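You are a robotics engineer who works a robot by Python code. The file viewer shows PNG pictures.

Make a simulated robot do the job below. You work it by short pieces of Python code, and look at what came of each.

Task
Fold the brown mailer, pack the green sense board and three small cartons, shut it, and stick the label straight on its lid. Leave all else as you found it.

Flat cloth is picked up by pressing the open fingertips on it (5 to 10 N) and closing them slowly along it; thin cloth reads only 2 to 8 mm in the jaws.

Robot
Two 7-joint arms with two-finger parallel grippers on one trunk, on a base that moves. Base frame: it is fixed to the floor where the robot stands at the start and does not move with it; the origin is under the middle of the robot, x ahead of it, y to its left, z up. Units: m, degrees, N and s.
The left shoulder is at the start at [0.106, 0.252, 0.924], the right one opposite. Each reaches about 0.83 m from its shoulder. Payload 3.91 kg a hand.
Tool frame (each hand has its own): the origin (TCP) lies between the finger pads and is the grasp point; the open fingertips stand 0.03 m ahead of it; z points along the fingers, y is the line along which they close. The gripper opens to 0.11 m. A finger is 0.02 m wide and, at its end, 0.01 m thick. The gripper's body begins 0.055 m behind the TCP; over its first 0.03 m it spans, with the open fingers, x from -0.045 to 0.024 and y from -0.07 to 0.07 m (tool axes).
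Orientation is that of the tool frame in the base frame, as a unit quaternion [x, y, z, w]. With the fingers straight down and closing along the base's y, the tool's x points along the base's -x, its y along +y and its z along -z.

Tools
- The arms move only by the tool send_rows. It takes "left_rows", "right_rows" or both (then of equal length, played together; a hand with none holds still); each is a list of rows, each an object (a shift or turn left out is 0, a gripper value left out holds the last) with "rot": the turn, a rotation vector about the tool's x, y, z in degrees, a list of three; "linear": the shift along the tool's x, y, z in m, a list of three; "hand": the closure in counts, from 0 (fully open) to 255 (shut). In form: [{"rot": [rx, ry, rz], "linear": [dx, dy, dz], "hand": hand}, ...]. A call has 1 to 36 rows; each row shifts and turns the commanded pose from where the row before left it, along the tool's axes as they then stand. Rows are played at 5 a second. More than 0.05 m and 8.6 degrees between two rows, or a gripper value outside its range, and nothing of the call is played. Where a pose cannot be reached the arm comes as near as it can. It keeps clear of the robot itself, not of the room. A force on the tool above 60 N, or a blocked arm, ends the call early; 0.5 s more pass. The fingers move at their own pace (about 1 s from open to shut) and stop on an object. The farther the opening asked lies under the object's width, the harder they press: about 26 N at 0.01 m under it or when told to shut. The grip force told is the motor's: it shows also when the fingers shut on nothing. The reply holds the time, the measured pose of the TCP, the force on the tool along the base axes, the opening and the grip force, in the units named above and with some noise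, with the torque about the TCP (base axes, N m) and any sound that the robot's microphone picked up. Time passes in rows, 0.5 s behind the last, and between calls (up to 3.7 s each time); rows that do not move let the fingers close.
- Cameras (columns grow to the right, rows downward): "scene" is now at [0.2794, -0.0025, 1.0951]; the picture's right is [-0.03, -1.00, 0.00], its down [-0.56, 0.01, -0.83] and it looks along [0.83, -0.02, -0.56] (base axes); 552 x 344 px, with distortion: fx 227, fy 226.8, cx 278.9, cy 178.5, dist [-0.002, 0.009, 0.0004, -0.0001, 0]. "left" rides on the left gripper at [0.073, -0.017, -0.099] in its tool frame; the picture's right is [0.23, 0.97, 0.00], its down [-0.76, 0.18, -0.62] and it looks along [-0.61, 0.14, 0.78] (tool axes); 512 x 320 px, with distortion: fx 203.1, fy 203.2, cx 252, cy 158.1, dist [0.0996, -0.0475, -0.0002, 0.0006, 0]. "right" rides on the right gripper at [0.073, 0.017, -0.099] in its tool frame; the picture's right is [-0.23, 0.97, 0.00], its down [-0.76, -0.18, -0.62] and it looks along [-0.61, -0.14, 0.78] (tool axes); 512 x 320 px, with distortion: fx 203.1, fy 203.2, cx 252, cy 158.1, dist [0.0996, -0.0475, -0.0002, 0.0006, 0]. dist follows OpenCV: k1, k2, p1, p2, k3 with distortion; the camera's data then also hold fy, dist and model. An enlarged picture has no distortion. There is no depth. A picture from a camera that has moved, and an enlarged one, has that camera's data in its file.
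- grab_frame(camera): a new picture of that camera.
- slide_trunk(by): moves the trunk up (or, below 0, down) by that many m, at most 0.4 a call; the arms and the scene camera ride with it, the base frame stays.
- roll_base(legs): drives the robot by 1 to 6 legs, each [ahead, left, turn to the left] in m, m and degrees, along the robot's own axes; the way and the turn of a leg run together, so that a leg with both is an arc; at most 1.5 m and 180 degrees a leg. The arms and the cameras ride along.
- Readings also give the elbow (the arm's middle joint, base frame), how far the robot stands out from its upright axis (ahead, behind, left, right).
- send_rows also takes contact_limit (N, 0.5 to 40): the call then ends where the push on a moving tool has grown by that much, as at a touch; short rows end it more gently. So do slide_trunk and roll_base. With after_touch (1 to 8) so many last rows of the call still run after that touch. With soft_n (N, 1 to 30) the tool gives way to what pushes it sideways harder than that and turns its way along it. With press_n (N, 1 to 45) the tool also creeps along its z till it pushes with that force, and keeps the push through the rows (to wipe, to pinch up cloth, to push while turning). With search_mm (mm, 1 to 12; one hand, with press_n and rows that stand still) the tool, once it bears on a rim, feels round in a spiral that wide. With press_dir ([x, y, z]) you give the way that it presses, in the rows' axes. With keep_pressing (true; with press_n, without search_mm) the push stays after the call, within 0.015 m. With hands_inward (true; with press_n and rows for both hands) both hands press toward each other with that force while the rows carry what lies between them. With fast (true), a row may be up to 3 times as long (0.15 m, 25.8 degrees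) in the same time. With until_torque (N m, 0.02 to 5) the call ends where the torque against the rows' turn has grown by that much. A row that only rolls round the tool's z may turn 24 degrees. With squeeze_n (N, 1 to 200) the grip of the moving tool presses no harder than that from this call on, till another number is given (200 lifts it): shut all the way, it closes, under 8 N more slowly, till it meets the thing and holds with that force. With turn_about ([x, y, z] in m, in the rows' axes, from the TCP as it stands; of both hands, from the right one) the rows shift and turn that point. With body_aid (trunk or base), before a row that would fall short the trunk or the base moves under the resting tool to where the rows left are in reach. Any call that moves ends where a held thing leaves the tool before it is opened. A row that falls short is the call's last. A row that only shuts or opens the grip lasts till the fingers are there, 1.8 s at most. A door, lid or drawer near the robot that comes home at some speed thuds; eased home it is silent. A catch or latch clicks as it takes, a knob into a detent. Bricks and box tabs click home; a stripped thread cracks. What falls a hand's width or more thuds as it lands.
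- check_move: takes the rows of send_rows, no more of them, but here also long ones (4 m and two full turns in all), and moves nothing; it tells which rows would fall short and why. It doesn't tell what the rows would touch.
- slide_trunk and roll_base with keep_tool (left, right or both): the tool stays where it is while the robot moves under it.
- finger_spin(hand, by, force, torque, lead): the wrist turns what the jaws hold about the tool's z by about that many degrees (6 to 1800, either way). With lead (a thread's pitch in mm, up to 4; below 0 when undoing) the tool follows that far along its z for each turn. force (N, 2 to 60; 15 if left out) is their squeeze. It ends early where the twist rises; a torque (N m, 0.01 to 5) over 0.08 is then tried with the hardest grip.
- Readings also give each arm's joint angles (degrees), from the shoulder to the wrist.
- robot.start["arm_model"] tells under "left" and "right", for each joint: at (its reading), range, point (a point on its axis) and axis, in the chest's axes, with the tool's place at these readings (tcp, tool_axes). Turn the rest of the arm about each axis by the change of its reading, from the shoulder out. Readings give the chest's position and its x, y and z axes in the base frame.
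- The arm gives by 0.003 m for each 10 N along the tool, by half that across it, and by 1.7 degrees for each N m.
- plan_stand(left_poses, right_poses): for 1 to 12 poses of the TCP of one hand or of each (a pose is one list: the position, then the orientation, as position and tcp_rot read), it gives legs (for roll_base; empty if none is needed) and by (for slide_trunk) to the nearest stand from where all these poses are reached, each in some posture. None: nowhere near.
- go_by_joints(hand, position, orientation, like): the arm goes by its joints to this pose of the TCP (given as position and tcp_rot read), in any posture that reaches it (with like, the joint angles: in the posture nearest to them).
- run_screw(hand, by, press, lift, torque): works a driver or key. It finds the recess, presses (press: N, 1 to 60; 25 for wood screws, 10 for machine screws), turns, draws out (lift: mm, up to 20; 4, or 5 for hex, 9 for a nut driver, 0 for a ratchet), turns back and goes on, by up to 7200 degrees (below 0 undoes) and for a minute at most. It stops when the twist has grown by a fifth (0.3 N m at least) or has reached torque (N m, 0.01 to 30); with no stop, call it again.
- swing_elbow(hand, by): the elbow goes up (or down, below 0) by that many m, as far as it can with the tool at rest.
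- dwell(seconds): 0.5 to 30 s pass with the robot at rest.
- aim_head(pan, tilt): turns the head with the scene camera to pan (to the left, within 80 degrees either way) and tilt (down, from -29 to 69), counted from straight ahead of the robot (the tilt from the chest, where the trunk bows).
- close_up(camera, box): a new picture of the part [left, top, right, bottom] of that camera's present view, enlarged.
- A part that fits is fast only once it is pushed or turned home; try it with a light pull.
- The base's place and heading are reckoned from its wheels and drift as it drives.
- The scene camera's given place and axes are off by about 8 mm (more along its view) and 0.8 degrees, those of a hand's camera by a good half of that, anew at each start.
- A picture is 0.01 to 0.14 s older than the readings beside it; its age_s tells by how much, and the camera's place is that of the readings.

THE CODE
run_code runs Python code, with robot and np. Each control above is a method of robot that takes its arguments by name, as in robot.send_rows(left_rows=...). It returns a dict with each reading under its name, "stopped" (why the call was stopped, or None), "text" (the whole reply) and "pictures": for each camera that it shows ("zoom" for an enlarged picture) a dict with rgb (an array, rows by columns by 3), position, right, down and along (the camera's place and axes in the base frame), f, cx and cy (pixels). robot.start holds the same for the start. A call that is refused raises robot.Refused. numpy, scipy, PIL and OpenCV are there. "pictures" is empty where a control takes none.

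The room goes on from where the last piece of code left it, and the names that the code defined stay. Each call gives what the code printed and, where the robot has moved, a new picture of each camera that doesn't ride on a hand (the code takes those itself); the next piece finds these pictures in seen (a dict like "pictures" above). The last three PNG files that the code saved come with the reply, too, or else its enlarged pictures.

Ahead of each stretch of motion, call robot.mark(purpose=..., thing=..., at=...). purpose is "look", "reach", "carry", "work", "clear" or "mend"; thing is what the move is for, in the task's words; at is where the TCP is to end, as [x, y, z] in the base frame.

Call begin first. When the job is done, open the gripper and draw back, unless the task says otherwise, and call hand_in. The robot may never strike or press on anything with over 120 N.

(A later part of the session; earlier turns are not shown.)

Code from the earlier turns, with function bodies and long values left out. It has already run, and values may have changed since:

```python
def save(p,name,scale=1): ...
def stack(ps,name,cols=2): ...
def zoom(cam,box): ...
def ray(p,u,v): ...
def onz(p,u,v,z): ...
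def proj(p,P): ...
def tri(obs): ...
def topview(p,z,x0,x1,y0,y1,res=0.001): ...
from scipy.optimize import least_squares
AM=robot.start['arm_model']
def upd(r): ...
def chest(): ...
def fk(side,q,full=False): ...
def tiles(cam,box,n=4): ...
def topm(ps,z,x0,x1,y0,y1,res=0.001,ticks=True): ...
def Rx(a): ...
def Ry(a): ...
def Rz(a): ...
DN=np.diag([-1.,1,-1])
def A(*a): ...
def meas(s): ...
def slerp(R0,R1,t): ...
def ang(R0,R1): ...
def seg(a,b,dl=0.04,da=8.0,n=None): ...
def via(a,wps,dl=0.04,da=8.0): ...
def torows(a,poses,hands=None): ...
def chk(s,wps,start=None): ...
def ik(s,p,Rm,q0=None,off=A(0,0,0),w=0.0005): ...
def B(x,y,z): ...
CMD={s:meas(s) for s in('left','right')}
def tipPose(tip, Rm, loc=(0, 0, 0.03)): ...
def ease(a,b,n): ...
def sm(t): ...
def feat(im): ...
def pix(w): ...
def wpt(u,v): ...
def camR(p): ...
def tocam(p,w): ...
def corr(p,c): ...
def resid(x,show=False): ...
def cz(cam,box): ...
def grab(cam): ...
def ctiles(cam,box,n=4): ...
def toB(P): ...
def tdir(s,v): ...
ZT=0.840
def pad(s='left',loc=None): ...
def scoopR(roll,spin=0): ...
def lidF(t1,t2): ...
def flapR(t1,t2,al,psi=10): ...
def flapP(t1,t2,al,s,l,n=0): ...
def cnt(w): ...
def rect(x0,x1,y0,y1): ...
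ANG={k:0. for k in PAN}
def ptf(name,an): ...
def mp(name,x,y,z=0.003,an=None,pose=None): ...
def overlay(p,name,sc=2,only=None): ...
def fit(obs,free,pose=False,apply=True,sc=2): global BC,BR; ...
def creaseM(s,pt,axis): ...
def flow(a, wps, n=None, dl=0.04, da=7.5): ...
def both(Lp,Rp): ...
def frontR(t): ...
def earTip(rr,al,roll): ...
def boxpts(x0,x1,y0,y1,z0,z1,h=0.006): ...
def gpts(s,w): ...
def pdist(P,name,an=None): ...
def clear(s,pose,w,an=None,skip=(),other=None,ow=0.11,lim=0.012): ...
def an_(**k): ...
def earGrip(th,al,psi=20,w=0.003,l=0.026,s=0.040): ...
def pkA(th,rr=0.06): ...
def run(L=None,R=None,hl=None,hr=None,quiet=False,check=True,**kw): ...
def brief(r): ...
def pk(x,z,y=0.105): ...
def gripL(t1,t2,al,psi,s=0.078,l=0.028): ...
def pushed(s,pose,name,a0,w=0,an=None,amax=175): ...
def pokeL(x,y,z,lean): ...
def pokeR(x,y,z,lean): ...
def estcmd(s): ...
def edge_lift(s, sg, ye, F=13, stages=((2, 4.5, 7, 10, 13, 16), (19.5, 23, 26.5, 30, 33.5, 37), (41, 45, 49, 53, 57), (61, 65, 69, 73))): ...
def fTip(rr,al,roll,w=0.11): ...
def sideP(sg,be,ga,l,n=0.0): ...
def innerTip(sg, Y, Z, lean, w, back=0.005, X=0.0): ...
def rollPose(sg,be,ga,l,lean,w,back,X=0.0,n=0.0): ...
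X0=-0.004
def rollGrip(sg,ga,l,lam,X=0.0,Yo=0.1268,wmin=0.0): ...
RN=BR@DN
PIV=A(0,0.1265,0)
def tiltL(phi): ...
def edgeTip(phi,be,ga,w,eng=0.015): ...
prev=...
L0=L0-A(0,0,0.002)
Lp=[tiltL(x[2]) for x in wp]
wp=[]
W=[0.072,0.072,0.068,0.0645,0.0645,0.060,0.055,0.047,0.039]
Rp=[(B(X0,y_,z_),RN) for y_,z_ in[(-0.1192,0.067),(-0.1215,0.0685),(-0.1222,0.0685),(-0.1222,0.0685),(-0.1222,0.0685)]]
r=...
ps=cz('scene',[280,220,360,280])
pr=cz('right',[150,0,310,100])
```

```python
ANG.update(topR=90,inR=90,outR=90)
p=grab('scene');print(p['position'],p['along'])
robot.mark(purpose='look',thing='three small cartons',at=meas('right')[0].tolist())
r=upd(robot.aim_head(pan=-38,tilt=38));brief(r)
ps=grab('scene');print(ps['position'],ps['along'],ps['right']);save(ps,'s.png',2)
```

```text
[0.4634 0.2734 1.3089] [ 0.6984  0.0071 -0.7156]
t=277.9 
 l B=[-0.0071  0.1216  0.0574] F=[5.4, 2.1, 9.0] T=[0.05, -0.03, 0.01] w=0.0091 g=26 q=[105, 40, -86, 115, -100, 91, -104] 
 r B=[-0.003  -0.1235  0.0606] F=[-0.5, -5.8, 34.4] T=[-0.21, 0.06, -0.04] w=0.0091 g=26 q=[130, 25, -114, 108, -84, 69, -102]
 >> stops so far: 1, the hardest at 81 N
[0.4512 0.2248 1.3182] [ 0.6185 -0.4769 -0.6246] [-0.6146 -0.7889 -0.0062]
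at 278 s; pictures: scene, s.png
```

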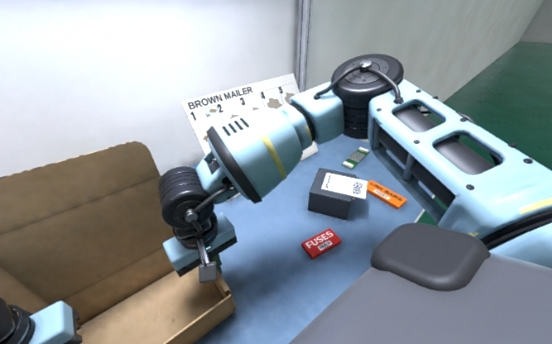

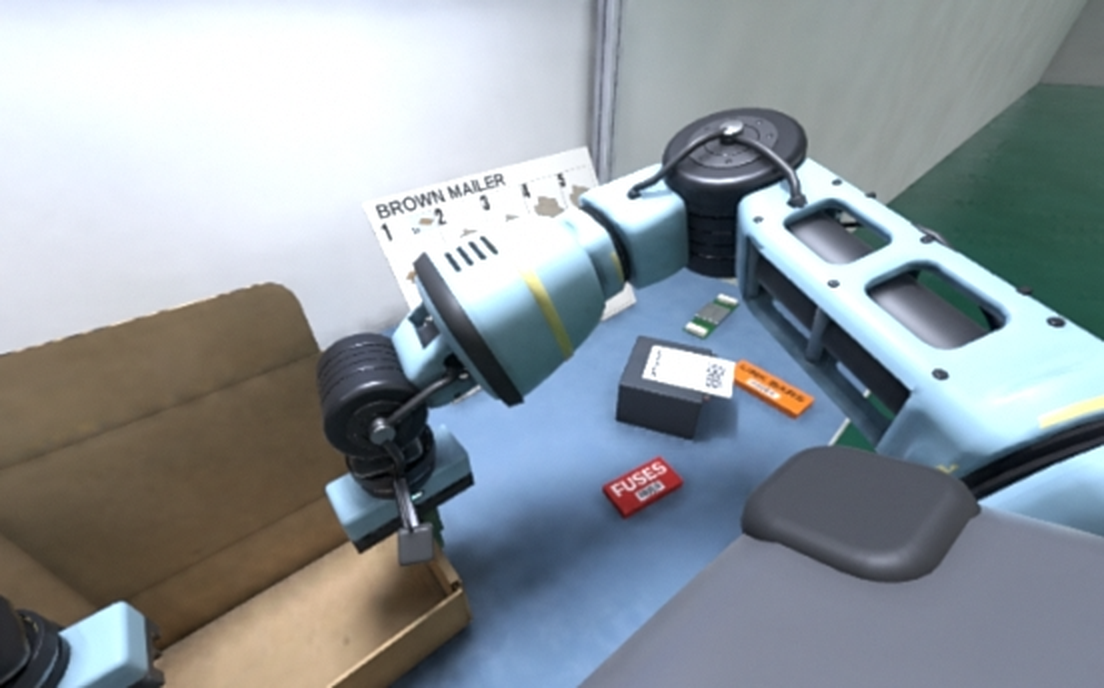

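```python
zF=cz('scene',[292,222,352,266]);zL=cz('scene',[355,172,415,214]);zB=cz('scene',[328,138,388,176])
save(zF,'zF.png',2);save(zL,'zL.png',2);save(zB,'zB.png',2)
```

```text
at 278 s; pictures: zF.png, zL.png, zB.png
```

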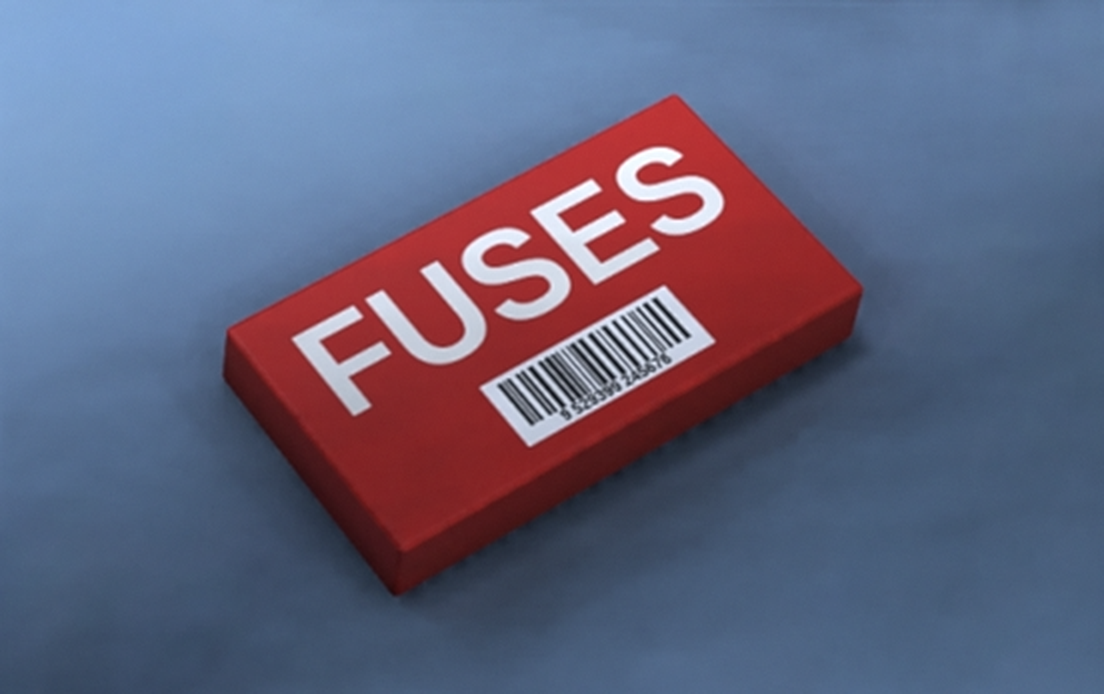

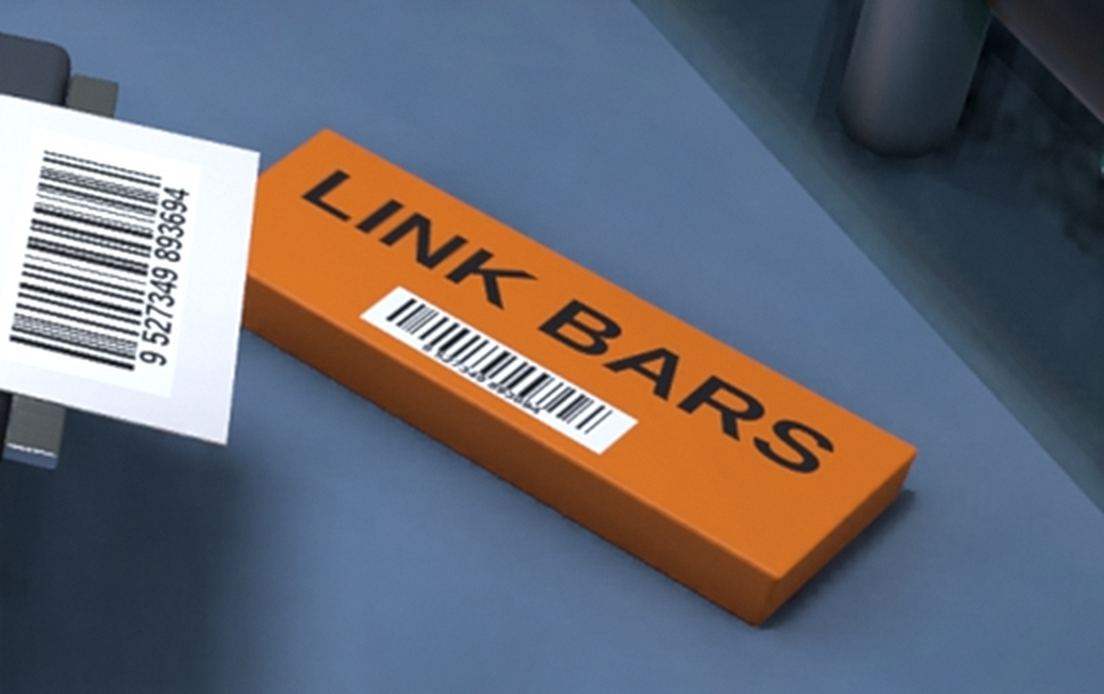

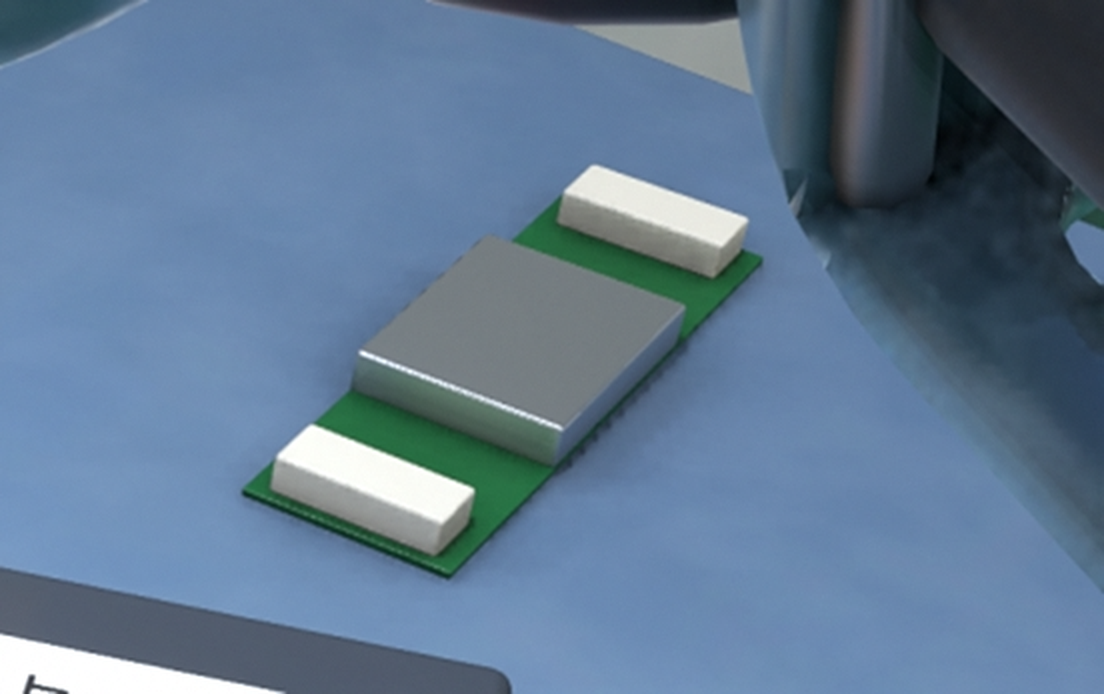

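```python
def blockfit(obs,x0,z0=ZT,sc=2,fix=None):
    # obs: (pic,(u,v),(sx,sy,top)) ; x = cx,cy,yaw,L,W,H
    x0=np.array(x0,float);free=[i for i in range(6) if not(fix and i in fix)]
    def full(x): y=x0.copy();y[free]=x;return y
    def f(x):
        x=full(x);out=[]
        for p,uv,(a,b,t) in obs:
            P=A(x[0],x[1],z0)+Rz(x[2])@A(a*x[3]/2,b*x[4]/2,t*x[5]);o,d=ray(p,(uv[0]+.5)/sc-.5,(uv[1]+.5)/sc-.5);out+=list(np.cross(d,P-o)*1000)
        return np.array(out)
    o=least_squares(f,x0[free]);x=full(o.x);print(np.round(x,4).tolist(),'res',np.linalg.norm(o.fun.reshape(-1,3),axis=1).round(1));return x
IT={}
IT['F']=blockfit([(zF,(228,331),(-1,1,1)),(zF,(676,93),(1,1,1)),(zF,(863,288),(1,-1,1)),(zF,(403,552),(-1,-1,1)),(zF,(396,598),(-1,-1,0)),(zF,(222,379),(-1,1,0)),(zF,(852,333),(1,-1,0))],[.655,-.06,-95,.09,.048,.014])
IT['L']=blockfit([(zL,(326,127),(-1,1,1)),(zL,(918,452),(1,1,1)),(zL,(778,578),(1,-1,1)),(zL,(761,628),(1,-1,0)),(zL,(902,493),(1,1,0))],[.68,-.35,180,.125,.05,.014])
IT['B']=blockfit([(zB,(243,490),(-1,1,1)),(zB,(451,571),(-1,-1,1)),(zB,(763,258),(1,-1,1)),(zB,(450,578),(-1,-1,0))],[.83,-.43,-85,.14,.045,.0016],fix=[5])
can=blockfit([(zB,(359,350),(-1,1,1)),(zB,(563,427),(-1,-1,1)),(zB,(686,306),(1,-1,1)),(zB,(488,236),(1,1,1)),(zB,(553,465),(-1,-1,0)),(zB,(353,390),(-1,1,0))],[.83,-.43,-85,.06,.045,.01],z0=ZT+.0016)
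con=blockfit([(zB,(276,459),(-1,1,1)),(zB,(443,521),(-1,-1,1)),(zB,(475,489),(1,-1,1)),(zB,(312,425),(1,1,1)),(zB,(436,555),(-1,-1,0)),(zB,(272,492),(-1,1,0))],[.83,-.38,-85,.015,.04,.01],z0=ZT+.0016)
```

```text
[0.6539, -0.0616, -97.1819, 0.0894, 0.0442, 0.012] res [0.1 0.1 0.2 0.  0.  0.2 0.1]
[0.6613, -0.3414, 181.808, 0.1201, 0.0499, 0.0109] res [0.1 0.5 0.5 0.6 0.4]
[0.8399, -0.4422, -78.0769, 0.1483, 0.0444, 0.0016] res [0.4 0.3 0.1 0.2]
[0.8402, -0.4431, -78.1821, 0.0579, 0.0439, 0.0094] res [0.4 0.2 0.2 0.3 0.3 0.3]
[0.8269, -0.3795, -76.6383, 0.0146, 0.0348, 0.0079] res [0.4 0.2 0.2 0.2 0.1 0.2]
at 278 s; pictures: none, as the robot has not moved
```

```python
zP=cz('scene',[296,160,384,224]);save(zP,'zP.png',2)
```

```text
at 278 s; pictures: zP.png
```

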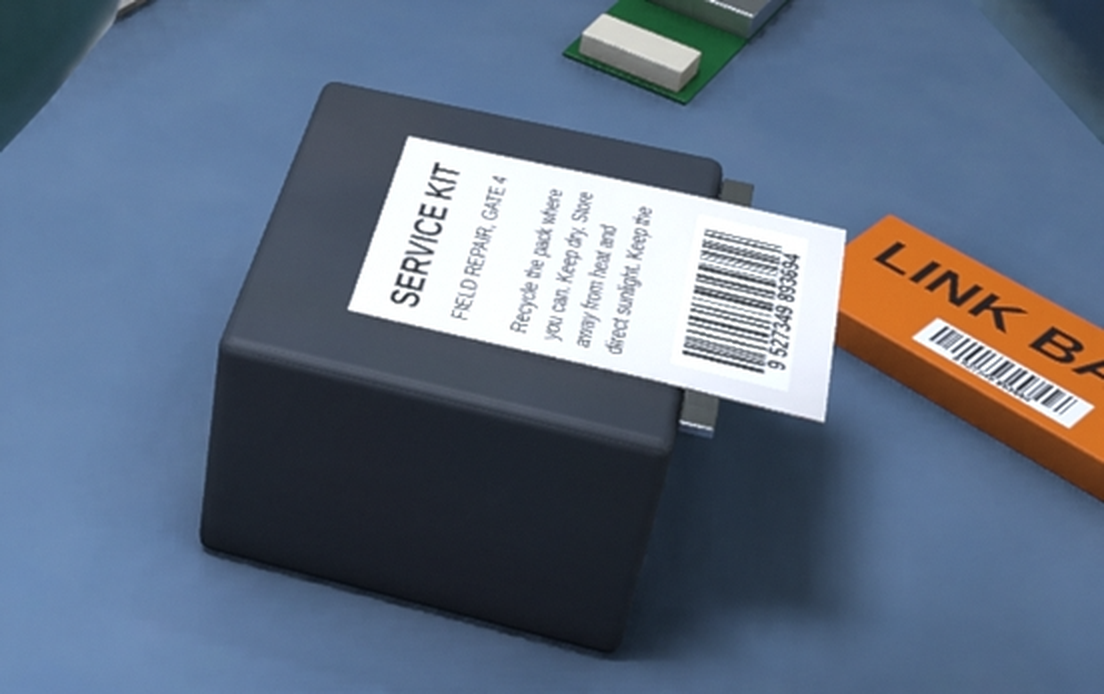

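```python
IT['P']=blockfit([(zP,(324,79),(-1,1,1)),(zP,(724,158),(1,1,1)),(zP,(672,450),(1,-1,1)),(zP,(217,345),(-1,-1,1)),(zP,(198,547),(-1,-1,0)),(zP,(620,658),(1,-1,0))],[.74,-.2,210,.11,.11,.07])
h=ZT+IT['P'][5]
LC=[onz(zP,(u+.5)/2-.5,(v+.5)/2-.5,h+0.001) for u,v in[(409,137),(846,230),(825,422),(348,310)]]
print(np.round(LC,4));print([round(np.linalg.norm(LC[i]-LC[(i+1)%4]),4) for i in range(4)])
x=IT['P'];print([ (A(x[0],x[1],0)+Rz(x[2])@A(a*x[3]/2,b*x[4]/2,0)).round(3).tolist() for a,b in[(-1,1),(1,1),(1,-1),(-1,-1)]])
print(ik('right',A(0.655,-0.3414,0.8715),Rz(1.8)@DN))
```

```text
[0.7433, -0.193, 211.766, 0.1094, 0.1191, 0.0723] res [0.2 0.2 0.4 0.3 0.3 0.5]
[[ 0.7866 -0.2121  0.9133]
 [ 0.689  -0.2711  0.9133]
 [ 0.649  -0.2062  0.9133]
 [ 0.7469 -0.1471  0.9133]]
[np.float64(0.114), np.float64(0.0762), np.float64(0.1144), np.float64(0.0762)]
[[0.821, -0.215, 0.0], [0.728, -0.272, 0.0], [0.665, -0.171, 0.0], [0.758, -0.114, 0.0]]
(array([  30.8228,   96.6409,  -24.2441,   96.9064,  -90.0167,   69.4326, -172.    ]), np.float64(0.009939500076859197), np.float64(5.905711386347155), array([ 0.3625, -0.3084,  1.1652]))
at 278 s; pictures: none, as the robot has not moved
```

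```python
a=meas('right')
for yaw in(1.8,8,181.8):
    g=(A(0.661,-0.3414,0.8715),Rz(yaw)@DN)
    wps=[(a[0]+A(0,0,0.07),a[1]),(A(0.66,-0.05,1.03),Rz(0 if yaw<90 else -70)@DN),(g[0]+A(0,0,0.13),g[1]),g]
    print(yaw,chk('right',flow(a,wps)[:36],a)['text'][:400],len(flow(a,wps)))
    for q0 in([130,25,-114,108,-84,69,-102],[100,70,-90,100,-70,80,-160],[120,70,-120,90,-60,80,0]):
        print('  ',[np.round(v,3).tolist() for v in ik('right',*g,q0=q0)])
print(AM['right']['range'])
```

```text
1.8 right hand would fall short: row 15, 16, 17 (row 15: joint 7 at its end (1 is at the shoulder); short by 0.007 m and 0.0 degrees; another posture of the arm reaches the last pose; with body_aid the robot looks for a place from which the rows are in reach) 21
   [[23.287, 96.286, -16.384, 95.935, -90.014, 69.764, -172.0], 0.01, 5.955, [0.368, -0.308, 1.163]]
   [[23.27, 96.29, -16.372, 95.934, -90.01, 69.761, -172.0], 0.01, 5.955, [0.368, -0.308, 1.163]]
   [[23.282, 96.288, -16.381, 95.935, -90.012, 69.762, -172.0], 0.01, 5.955, [0.368, -0.308, 1.163]]
8 right hand would fall short: row 15, 16, 17 (row 15: joint 7 at its end (1 is at the shoulder); short by 0.026 m and 1.0 degrees; another posture of the arm reaches the last pose; with body_aid the robot looks for a place from which the rows are in reach) 21
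   [[16.901, 101.284, -15.163, 99.117, -90.007, 63.62, -172.0], 0.015, 9.408, [0.375, -0.304, 1.189]]
   [[16.895, 101.287, -15.16, 99.117, -90.005, 63.616, -172.0], 0.015, 9.408, [0.375, -0.304, 1.189]]
   [[16.9, 101.285, -15.162, 99.117, -90.007, 63.619, -172.0], 0.015, 9.408, [0.375, -0.304, 1.189]]
181.8 every row is in reach 30
   [[128.536, 90.886, -114.758, 90.769, -90.372, 77.297, -2.148], 0.0, 0.0, [0.361, -0.31, 1.129]]
   [[118.621, 38.873, -147.0, 144.0, -134.499, 115.0, -172.0], 0.274, 88.615, [0.608, -0.174, 1.122]]
   [[126.519, 90.872, -112.776, 90.769, -90.339, 77.261, -2.148], 0.0, 0.0, [0.361, -0.31, 1.129]]
[[-66.0, 170.0], [-23.0, 147.0], [-147.0, 147.0], [2.0, 144.0], [-164.0, 164.0], [-115.0, 115.0], [-172.0, 172.0]]
at 278 s; pictures: scene
```

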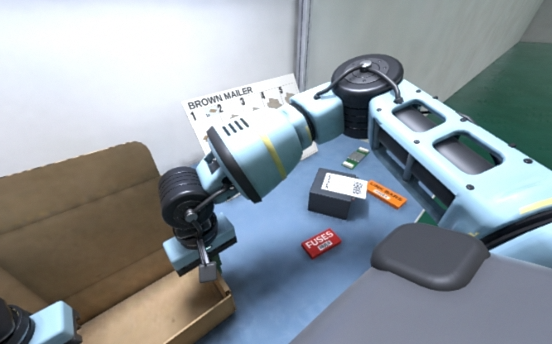

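```python
a=meas('right');gL=(A(0.661,-0.3414,0.8715),Rz(181.8)@DN)
rel=[(B(-0.0035,-0.1228,0.056),RN),(B(-0.0035,-0.1225,0.061),RN),(B(-0.0035,-0.1222,0.064),RN)]
Rp=rel+flow(rel[-1],[(B(-0.004,-0.122,0.115),RN),(B(-0.02,-0.15,0.155),Rz(-15)@DN),(A(0.655,-0.08,1.02),Rz(-90)@DN),(A(0.655,-0.31,0.99),Rz(-165)@DN),(gL[0]+A(0,0,0.05),gL[1])],da=8.3)
H=[255,cnt(0.016),cnt(0.028),cnt(0.03),cnt(0.03),cnt(0.03)]+[cnt(0.075)]*(len(Rp)-6)
for p in Rp[:12]: print(toB(p[0]).round(3),clear('right',p,0.03,ow=0.01))
print(len(Rp));robot.mark(purpose='reach',thing='small carton (LINK BARS)',at=gL[0].tolist())
r=run(R=Rp,hr=H)
pr=grab('right');ps=grab('scene');save(pr,'r.png',2);save(ps,'s.png',2)
```

```text
[-0.004 -0.123  0.056] {'tab': 0.026}
[-0.004 -0.123  0.061] {'tab': 0.031}
[-0.003 -0.122  0.064] {'tab': 0.034}
[-0.004 -0.122  0.105] {'tab': 0.075}
[-0.007 -0.127  0.133] {'tab': 0.103}
[-0.018 -0.145  0.152] {'tab': 0.122}
[-0.025 -0.163  0.159] {'tab': 0.129}
[-0.034 -0.184  0.164] {'tab': 0.134}
[-0.042 -0.208  0.168] {'tab': 0.138}
[-0.051 -0.233  0.171] {'tab': 0.141}
[-0.059 -0.26   0.174] {'tab': 0.144}
[-0.066 -0.287  0.176] {'tab': 0.146}
27
t=283.8 
 l B=[-0.0071  0.1215  0.0574] F=[2.4, 0.4, 11.3] T=[0.03, -0.1, 0.05] w=0.0091 g=26 q=[105, 40, -86, 115, -100, 91, -104] 
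 r B=[-0.0782 -0.6472  0.0834] F=[0.3, 0.4, 0.5] T=[-0.03, -0.01, 0.05] w=0.0755 g=0 q=[134, 92, -112, 92, -91, 87, -2]
 >> stops so far: 1, the hardest at 81 N
at 284 s; pictures: scene, r.png, s.png
```

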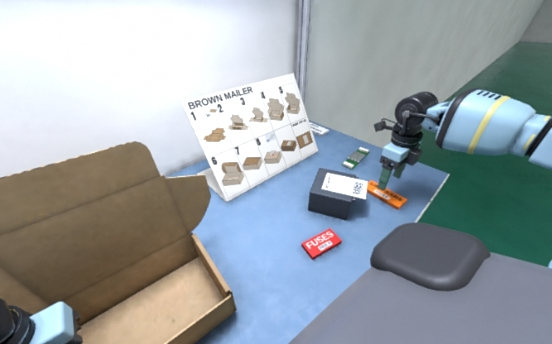

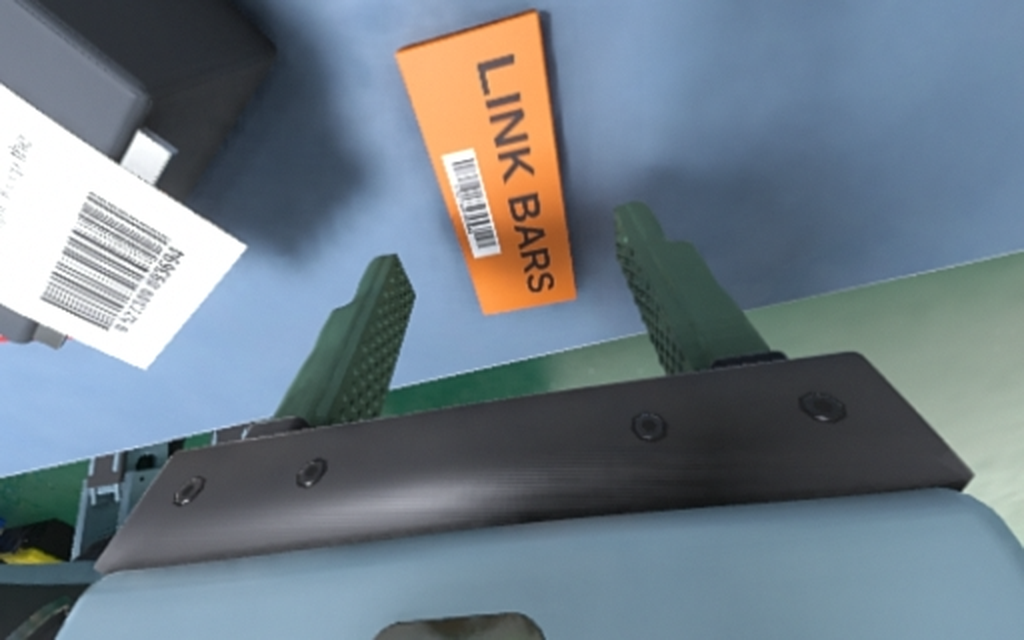

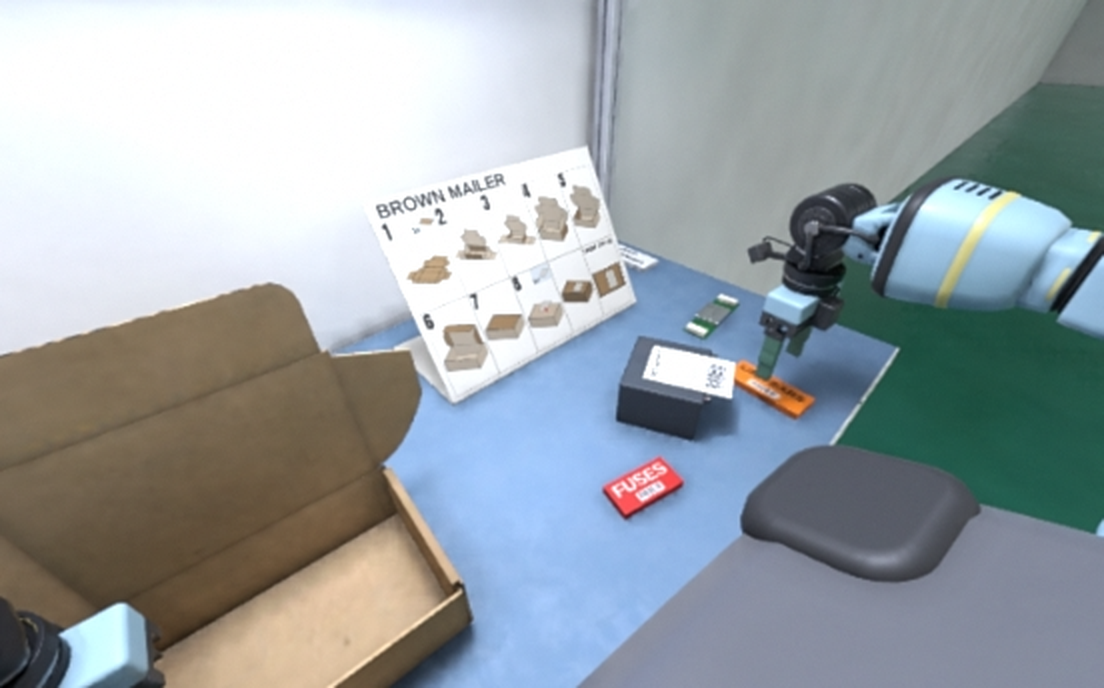

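```python
IT['L']=blockfit([(pr,(396,53),(-1,-1,1)),(pr,(537,13),(-1,1,1)),(pr,(577,299),(1,1,1)),(pr,(484,316),(1,-1,1))],IT['L'],fix=[5])
print(tri([(pr,(247+.5)/2-.5,(246+.5)/2-.5),(zP,(846+.5)/2-.5,(230+.5)/2-.5)]),tri([(pr,(146+.5)/2-.5,(370+.5)/2-.5),(zP,(825+.5)/2-.5,(422+.5)/2-.5)]))
zT=cz('scene',[290,108,350,146]);save(zT,'zT.png',2)
zC=cz('scene',[205,115,325,205]);save(zC,'zC.png',2)
zz=cz('right',[0,30,150,195]);save(zz,'zz.png',2)
```

```text
[0.6641, -0.3408, 181.6807, 0.1199, 0.0496, 0.0109] res [0.3 0.2 0.2 0.3]
(array([ 0.6905, -0.2706,  0.9131]), [0.0015212158929290252, 0.0015212158929291332]) (array([ 0.6504, -0.2055,  0.9132]), [0.0014959271296423563, 0.0014959271296423645])
at 284 s; pictures: zT.png, zC.png, zz.png
```

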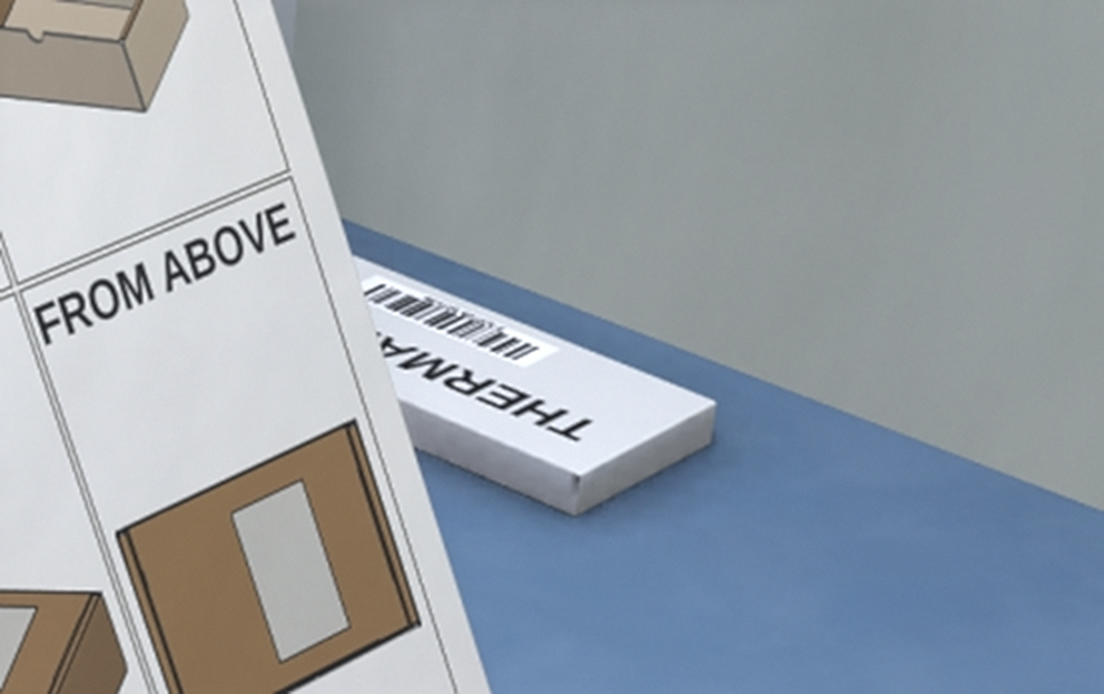

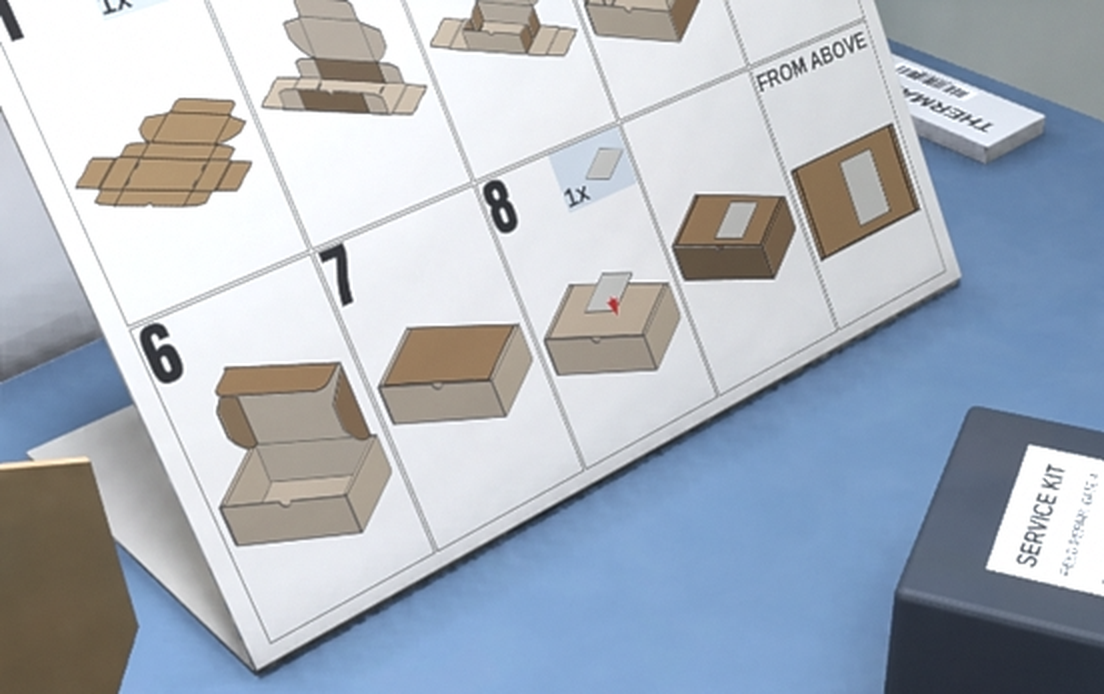

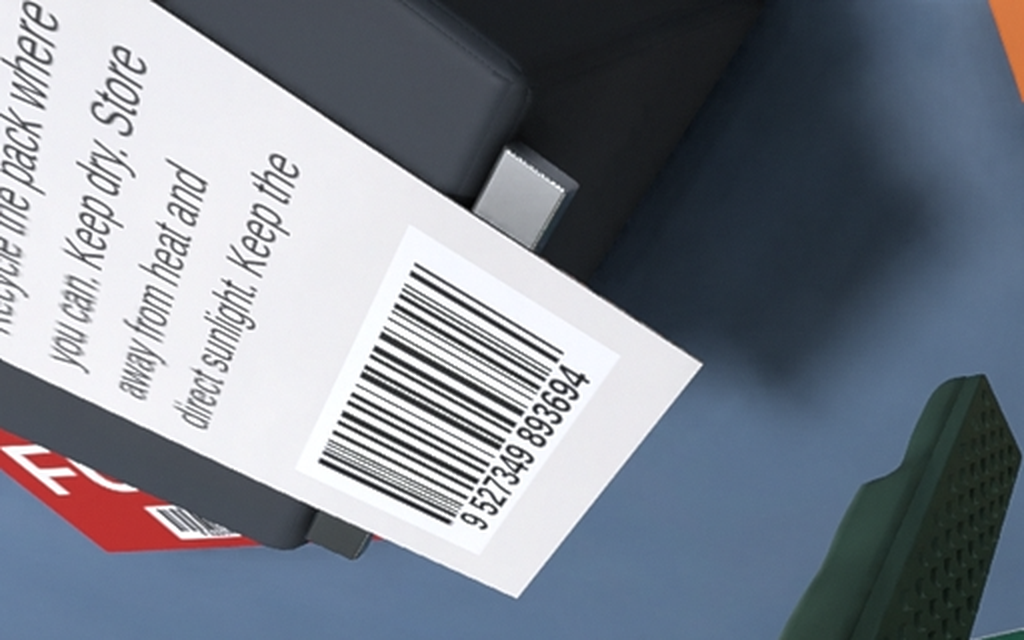

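```python
gL=(A(0.6635,-0.3408,0.8722),Rz(181.7)@DN)
Rp=[(gL[0]+A(0,0,dz),gL[1]) for dz in(0.025,0.008,0.0,0.0,0.0,0.0)]
r=run(R=Rp,hr=[cnt(0.07),cnt(0.066),cnt(0.062),cnt(0.042),cnt(0.042),cnt(0.042)])
pr=grab('right');save(pr,'r.png',2)
```

```text
t=285.7 
 l B=[-0.0071  0.1215  0.0574] F=[0.4, 2.9, 11.3] T=[0.05, -0.12, 0.04] w=0.0091 g=26 q=[105, 40, -86, 115, -100, 91, -104] 
 r B=[-0.0751 -0.6476  0.0351] F=[-0.2, -0.6, -0.1] T=[0.01, 0.0, 0.05] w=0.0498 g=21 q=[129, 90, -115, 90, -90, 78, -2]
 >> stops so far: 1, the hardest at 81 N
at 286 s; pictures: scene, r.png
```

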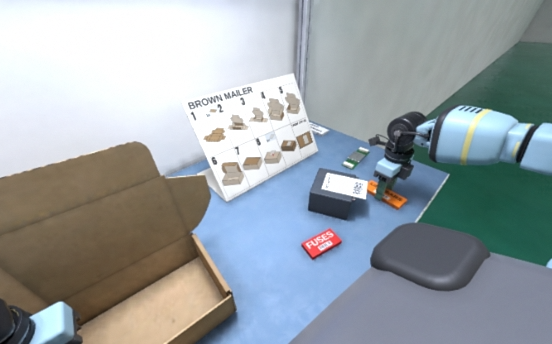

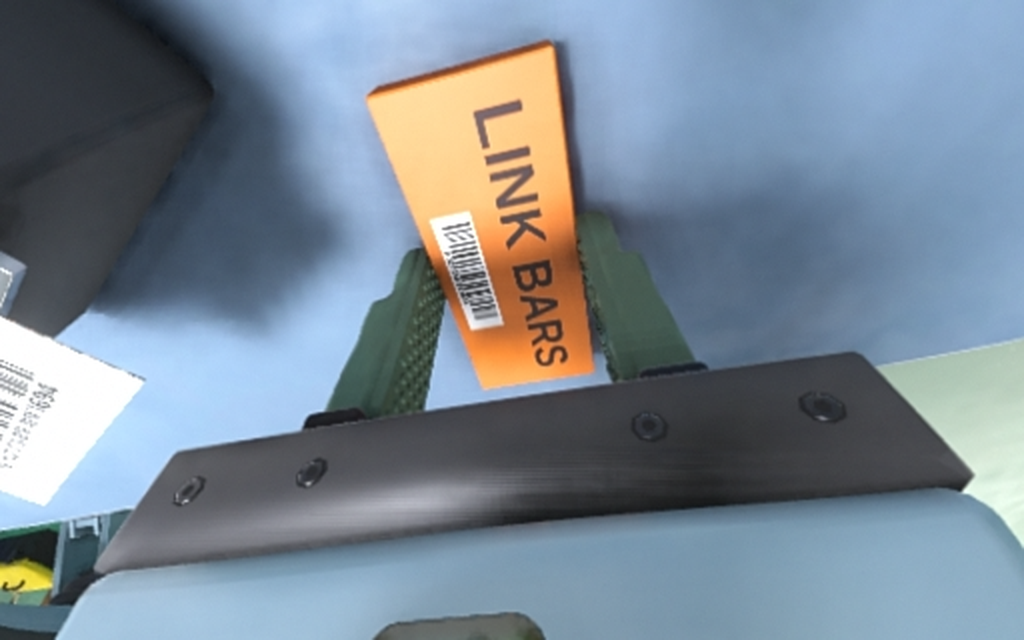

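```python
tL=(B(0.008,-0.070,0.038),RN)
Rp=flow(CMD['right'],[(gL[0]+A(-0.004,-0.002,0.06),gL[1]),(A(0.645,-0.32,1.0),Rz(-168)@DN),(A(0.645,-0.10,1.02),Rz(-95)@DN),(B(-0.01,-0.14,0.165),Rz(-15)@DN),(B(0.006,-0.072,0.135),RN)],da=8.3)
for p in Rp[-10:]: print(toB(p[0]).round(3),clear('right',p,0.05,ow=0.01))
print(len(Rp));robot.mark(purpose='carry',thing='small carton (LINK BARS)',at=tL[0].tolist())
r=run(R=Rp)
pr=grab('right');ps=grab('scene');overlay(pr,'r.png');overlay(ps,'s.png')
```

```text
[-0.08  -0.337  0.179] {'tab': 0.149}
[-0.072 -0.311  0.178] {'tab': 0.148}
[-0.062 -0.285  0.177] {'tab': 0.147}
[-0.052 -0.258  0.175] {'tab': 0.145}
[-0.041 -0.231  0.173] {'tab': 0.143}
[-0.03  -0.202  0.171] {'tab': 0.141}
[-0.02  -0.173  0.168] {'tab': 0.138}
[-0.011 -0.142  0.165] {'tab': 0.135}
[-0.002 -0.108  0.154] {'tab': 0.124}
[ 0.006 -0.072  0.135] {'tab': 0.105}
24
t=291.1 
 l B=[-0.0071  0.1214  0.0574] F=[0.6, 2.7, 10.4] T=[0.12, -0.13, 0.01] w=0.0091 g=26 q=[105, 40, -86, 115, -100, 91, -104] 
 r B=[ 0.0075 -0.0732  0.1357] F=[-0.2, 0.0, -1.4] T=[0.02, -0.02, -0.04] w=0.0498 g=22 q=[125, 20, -96, 101, -82, 86, -101]
 >> stops so far: 1, the hardest at 81 N
at 291 s; pictures: scene, r.png, s.png
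```

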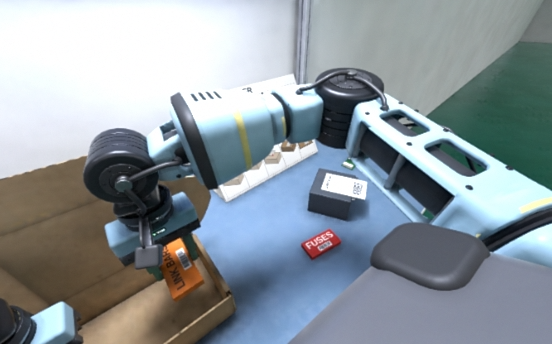

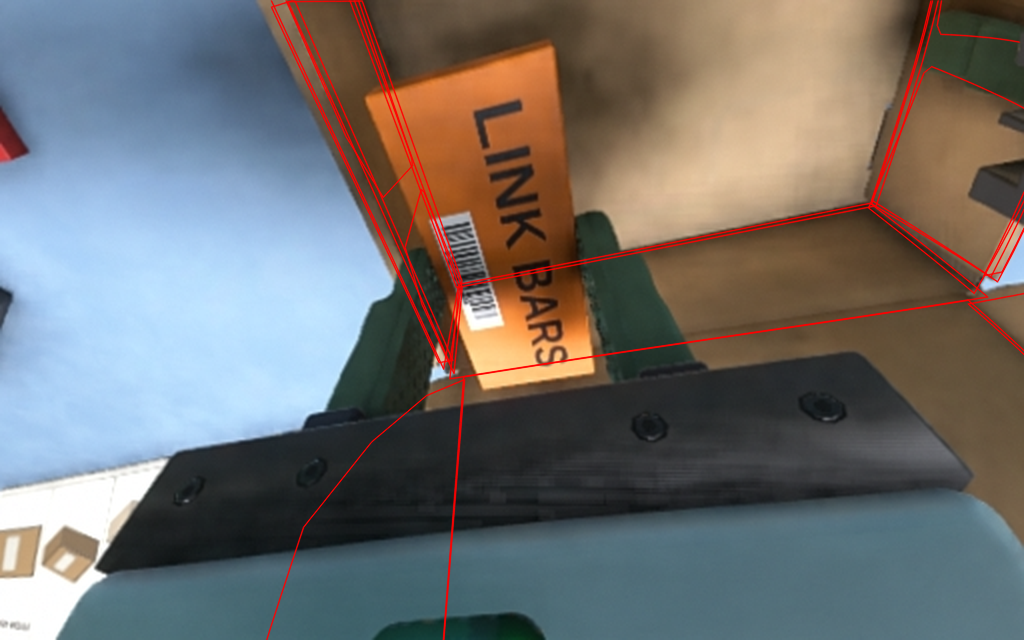

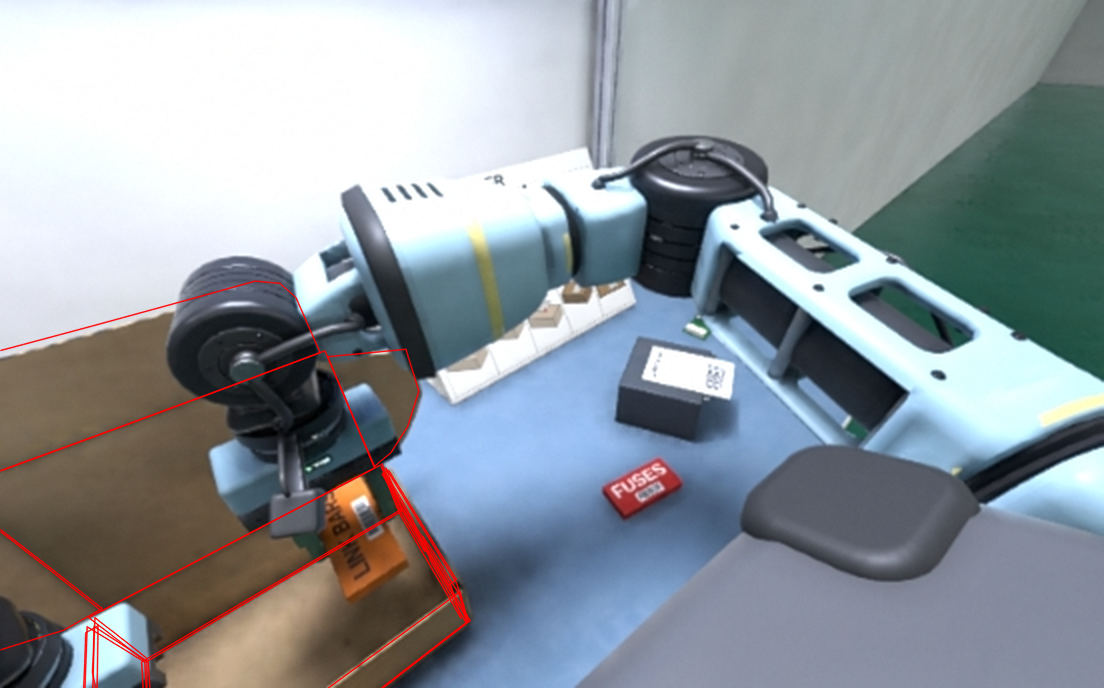

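```python
r=run(R=flow(CMD['right'],[(B(0.007,-0.0695,0.09),RN),(B(0.007,-0.0695,0.043),RN)],dl=0.03),quiet=True)
r=run(R=seg(CMD['right'],(B(0.007,-0.0695,0.034),RN),dl=0.003),contact_limit=4)
assert toB(meas('right')[0])[2]<0.041
gF=(A(0.6555,-0.0612,0.871),Rz(-97.2)@DN)
a=CMD['right']
robot.mark(purpose='clear',thing='small carton (LINK BARS)',at=B(0.007,-0.07,0.13).tolist())
r=run(R=[a,a,(a[0]+A(0,0,0.012),RN),(B(0.007,-0.0695,0.09),RN)],hr=cnt(0.056),quiet=True)
Rp=flow(CMD['right'],[(B(0.003,-0.08,0.13),RN),(B(-0.03,-0.2,0.155),Rz(-40)@DN),(gF[0]+A(0,0.01,0.085),Rz(-90)@DN),(gF[0]+A(0,0,0.05),gF[1])],da=8.3)
robot.mark(purpose='reach',thing='small carton (FUSES)',at=gF[0].tolist())
r=run(R=Rp,hr=[cnt(0.056)]*2+[cnt(0.07)]*20)
pr=grab('right');save(pr,'r.png',2)
```

```text
t=293.8 
 l B=[-0.0073  0.1216  0.0574] F=[0.1, 0.3, 0.5] T=[-0.07, -0.04, 0.0] w=0.0091 g=26 q=[105, 40, -86, 115, -99, 91, -104] 
 r B=[ 0.0066 -0.068   0.0367] F=[-0.6, -0.3, 0.1] T=[0.0, 0.04, -0.04] w=0.0498 g=22 q=[117, 18, -103, 100, -91, 77, -99]
 >> stops so far: 1, the hardest at 81 N | stopped in row 4 (right hand): the force on the tool changed by as much as was asked; the commanded pose now lies on the row's line, as far along as the tool got
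t=298.5 
 l B=[-0.0068  0.1218  0.0574] F=[-1.0, 0.3, 1.1] T=[0.0, -0.22, 0.05] w=0.0091 g=26 q=[105, 40, -86, 115, -100, 91, -104] 
 r B=[-0.0811 -0.3691  0.0822] F=[-0.5, 0.6, -0.6] T=[0.0, -0.01, 0.02] w=0.0697 g=0 q=[126, 75, -106, 129, -92, 83, -29]
 >> stops so far: 1, the hardest at 81 N
at 298 s; pictures: scene, r.png
```

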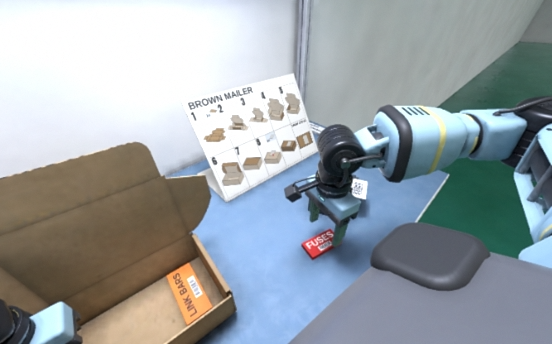

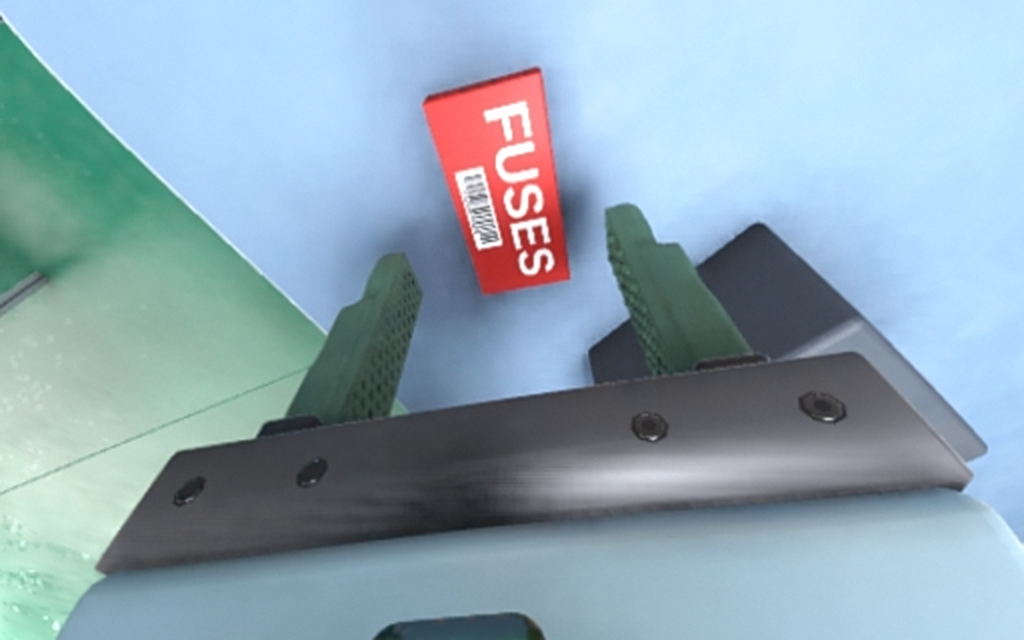

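```python
CMD['left']=meas('left')
x=blockfit([(pr,(422,104),(-1,-1,1)),(pr,(542,72),(-1,1,1)),(pr,(571,279),(1,1,1)),(pr,(484,295),(1,-1,1))],IT['F'],fix=[5]);IT['F']=x
gF=(A(x[0],x[1],0.871),Rz(x[2])@DN)
Rp=[(gF[0]+A(0,0,dz),gF[1]) for dz in(0.025,0.008,0.0,0.0,0.0,0.0)]
r=run(R=Rp,hr=[cnt(0.066),cnt(0.06),cnt(0.056),cnt(0.036),cnt(0.036),cnt(0.036)])
assert 0.04<r['right_width']<0.047
hF=meas('right')[0][2]-ZT
tF=(B(0.010,-0.070,0.003+0.011+hF),RN)
Rp=flow(CMD['right'],[(gF[0]+A(0,0.005,0.06),gF[1]),(B(-0.045,-0.26,0.15),Rz(-62)@DN),(B(0.0,-0.11,0.152),Rz(-12)@DN),(B(0.010,-0.069,0.115),RN),(tF[0]+A(0,0.001,0.008),RN)],da=8.3,dl=0.035)
robot.mark(purpose='carry',thing='small carton (FUSES)',at=tF[0].tolist())
for p in Rp[-9:]: print(toB(p[0]).round(3),clear('right',p,0.045,ow=0.01))
r=run(R=Rp)
pr=grab('right');save(pr,'r.png',2)
```

```text
[0.6557, -0.0589, -97.3978, 0.089, 0.0447, 0.012] res [0.1 0.1 0.1 0.1]
t=300.2 
 l B=[-0.0068  0.122   0.0574] F=[-0.9, 0.9, -0.3] T=[-0.01, -0.07, -0.07] w=0.0091 g=26 q=[105, 40, -86, 115, -100, 91, -104] 
 r B=[-0.0799 -0.3671  0.0325] F=[-0.1, -1.0, 0.0] T=[0.0, 0.0, 0.0] w=0.0440 g=21 q=[120, 73, -109, 128, -99, 77, -28]
 >> stops so far: 1, the hardest at 81 N
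[-0.032 -0.219  0.151] {'tab': 0.121}
[-0.024 -0.195  0.151] {'tab': 0.121}
[-0.017 -0.171  0.152] {'tab': 0.122}
[-0.01  -0.147  0.152] {'tab': 0.122}
[-0.003 -0.123  0.152] {'tab': 0.122}
[ 0.004 -0.096  0.147] {'tab': 0.117}
[ 0.01  -0.07   0.121] {'tab': 0.091}
[ 0.01  -0.069  0.091] {'tab': 0.061}
[ 0.01  -0.069  0.054] {'tab': 0.024}
t=303.9 
 l B=[-0.0067  0.1219  0.0574] F=[0.5, 1.3, -0.1] T=[-0.04, -0.12, 0.04] w=0.0091 g=26 q=[106, 40, -87, 115, -99, 90, -104] 
 r B=[ 0.01   -0.0695  0.0564] F=[0.1, 0.2, -0.9] T=[0.0, 0.02, 0.03] w=0.0440 g=21 q=[118, 18, -101, 100, -90, 79, -100]
 >> stops so far: 1, the hardest at 81 N
at 304 s; pictures: scene, r.png
```

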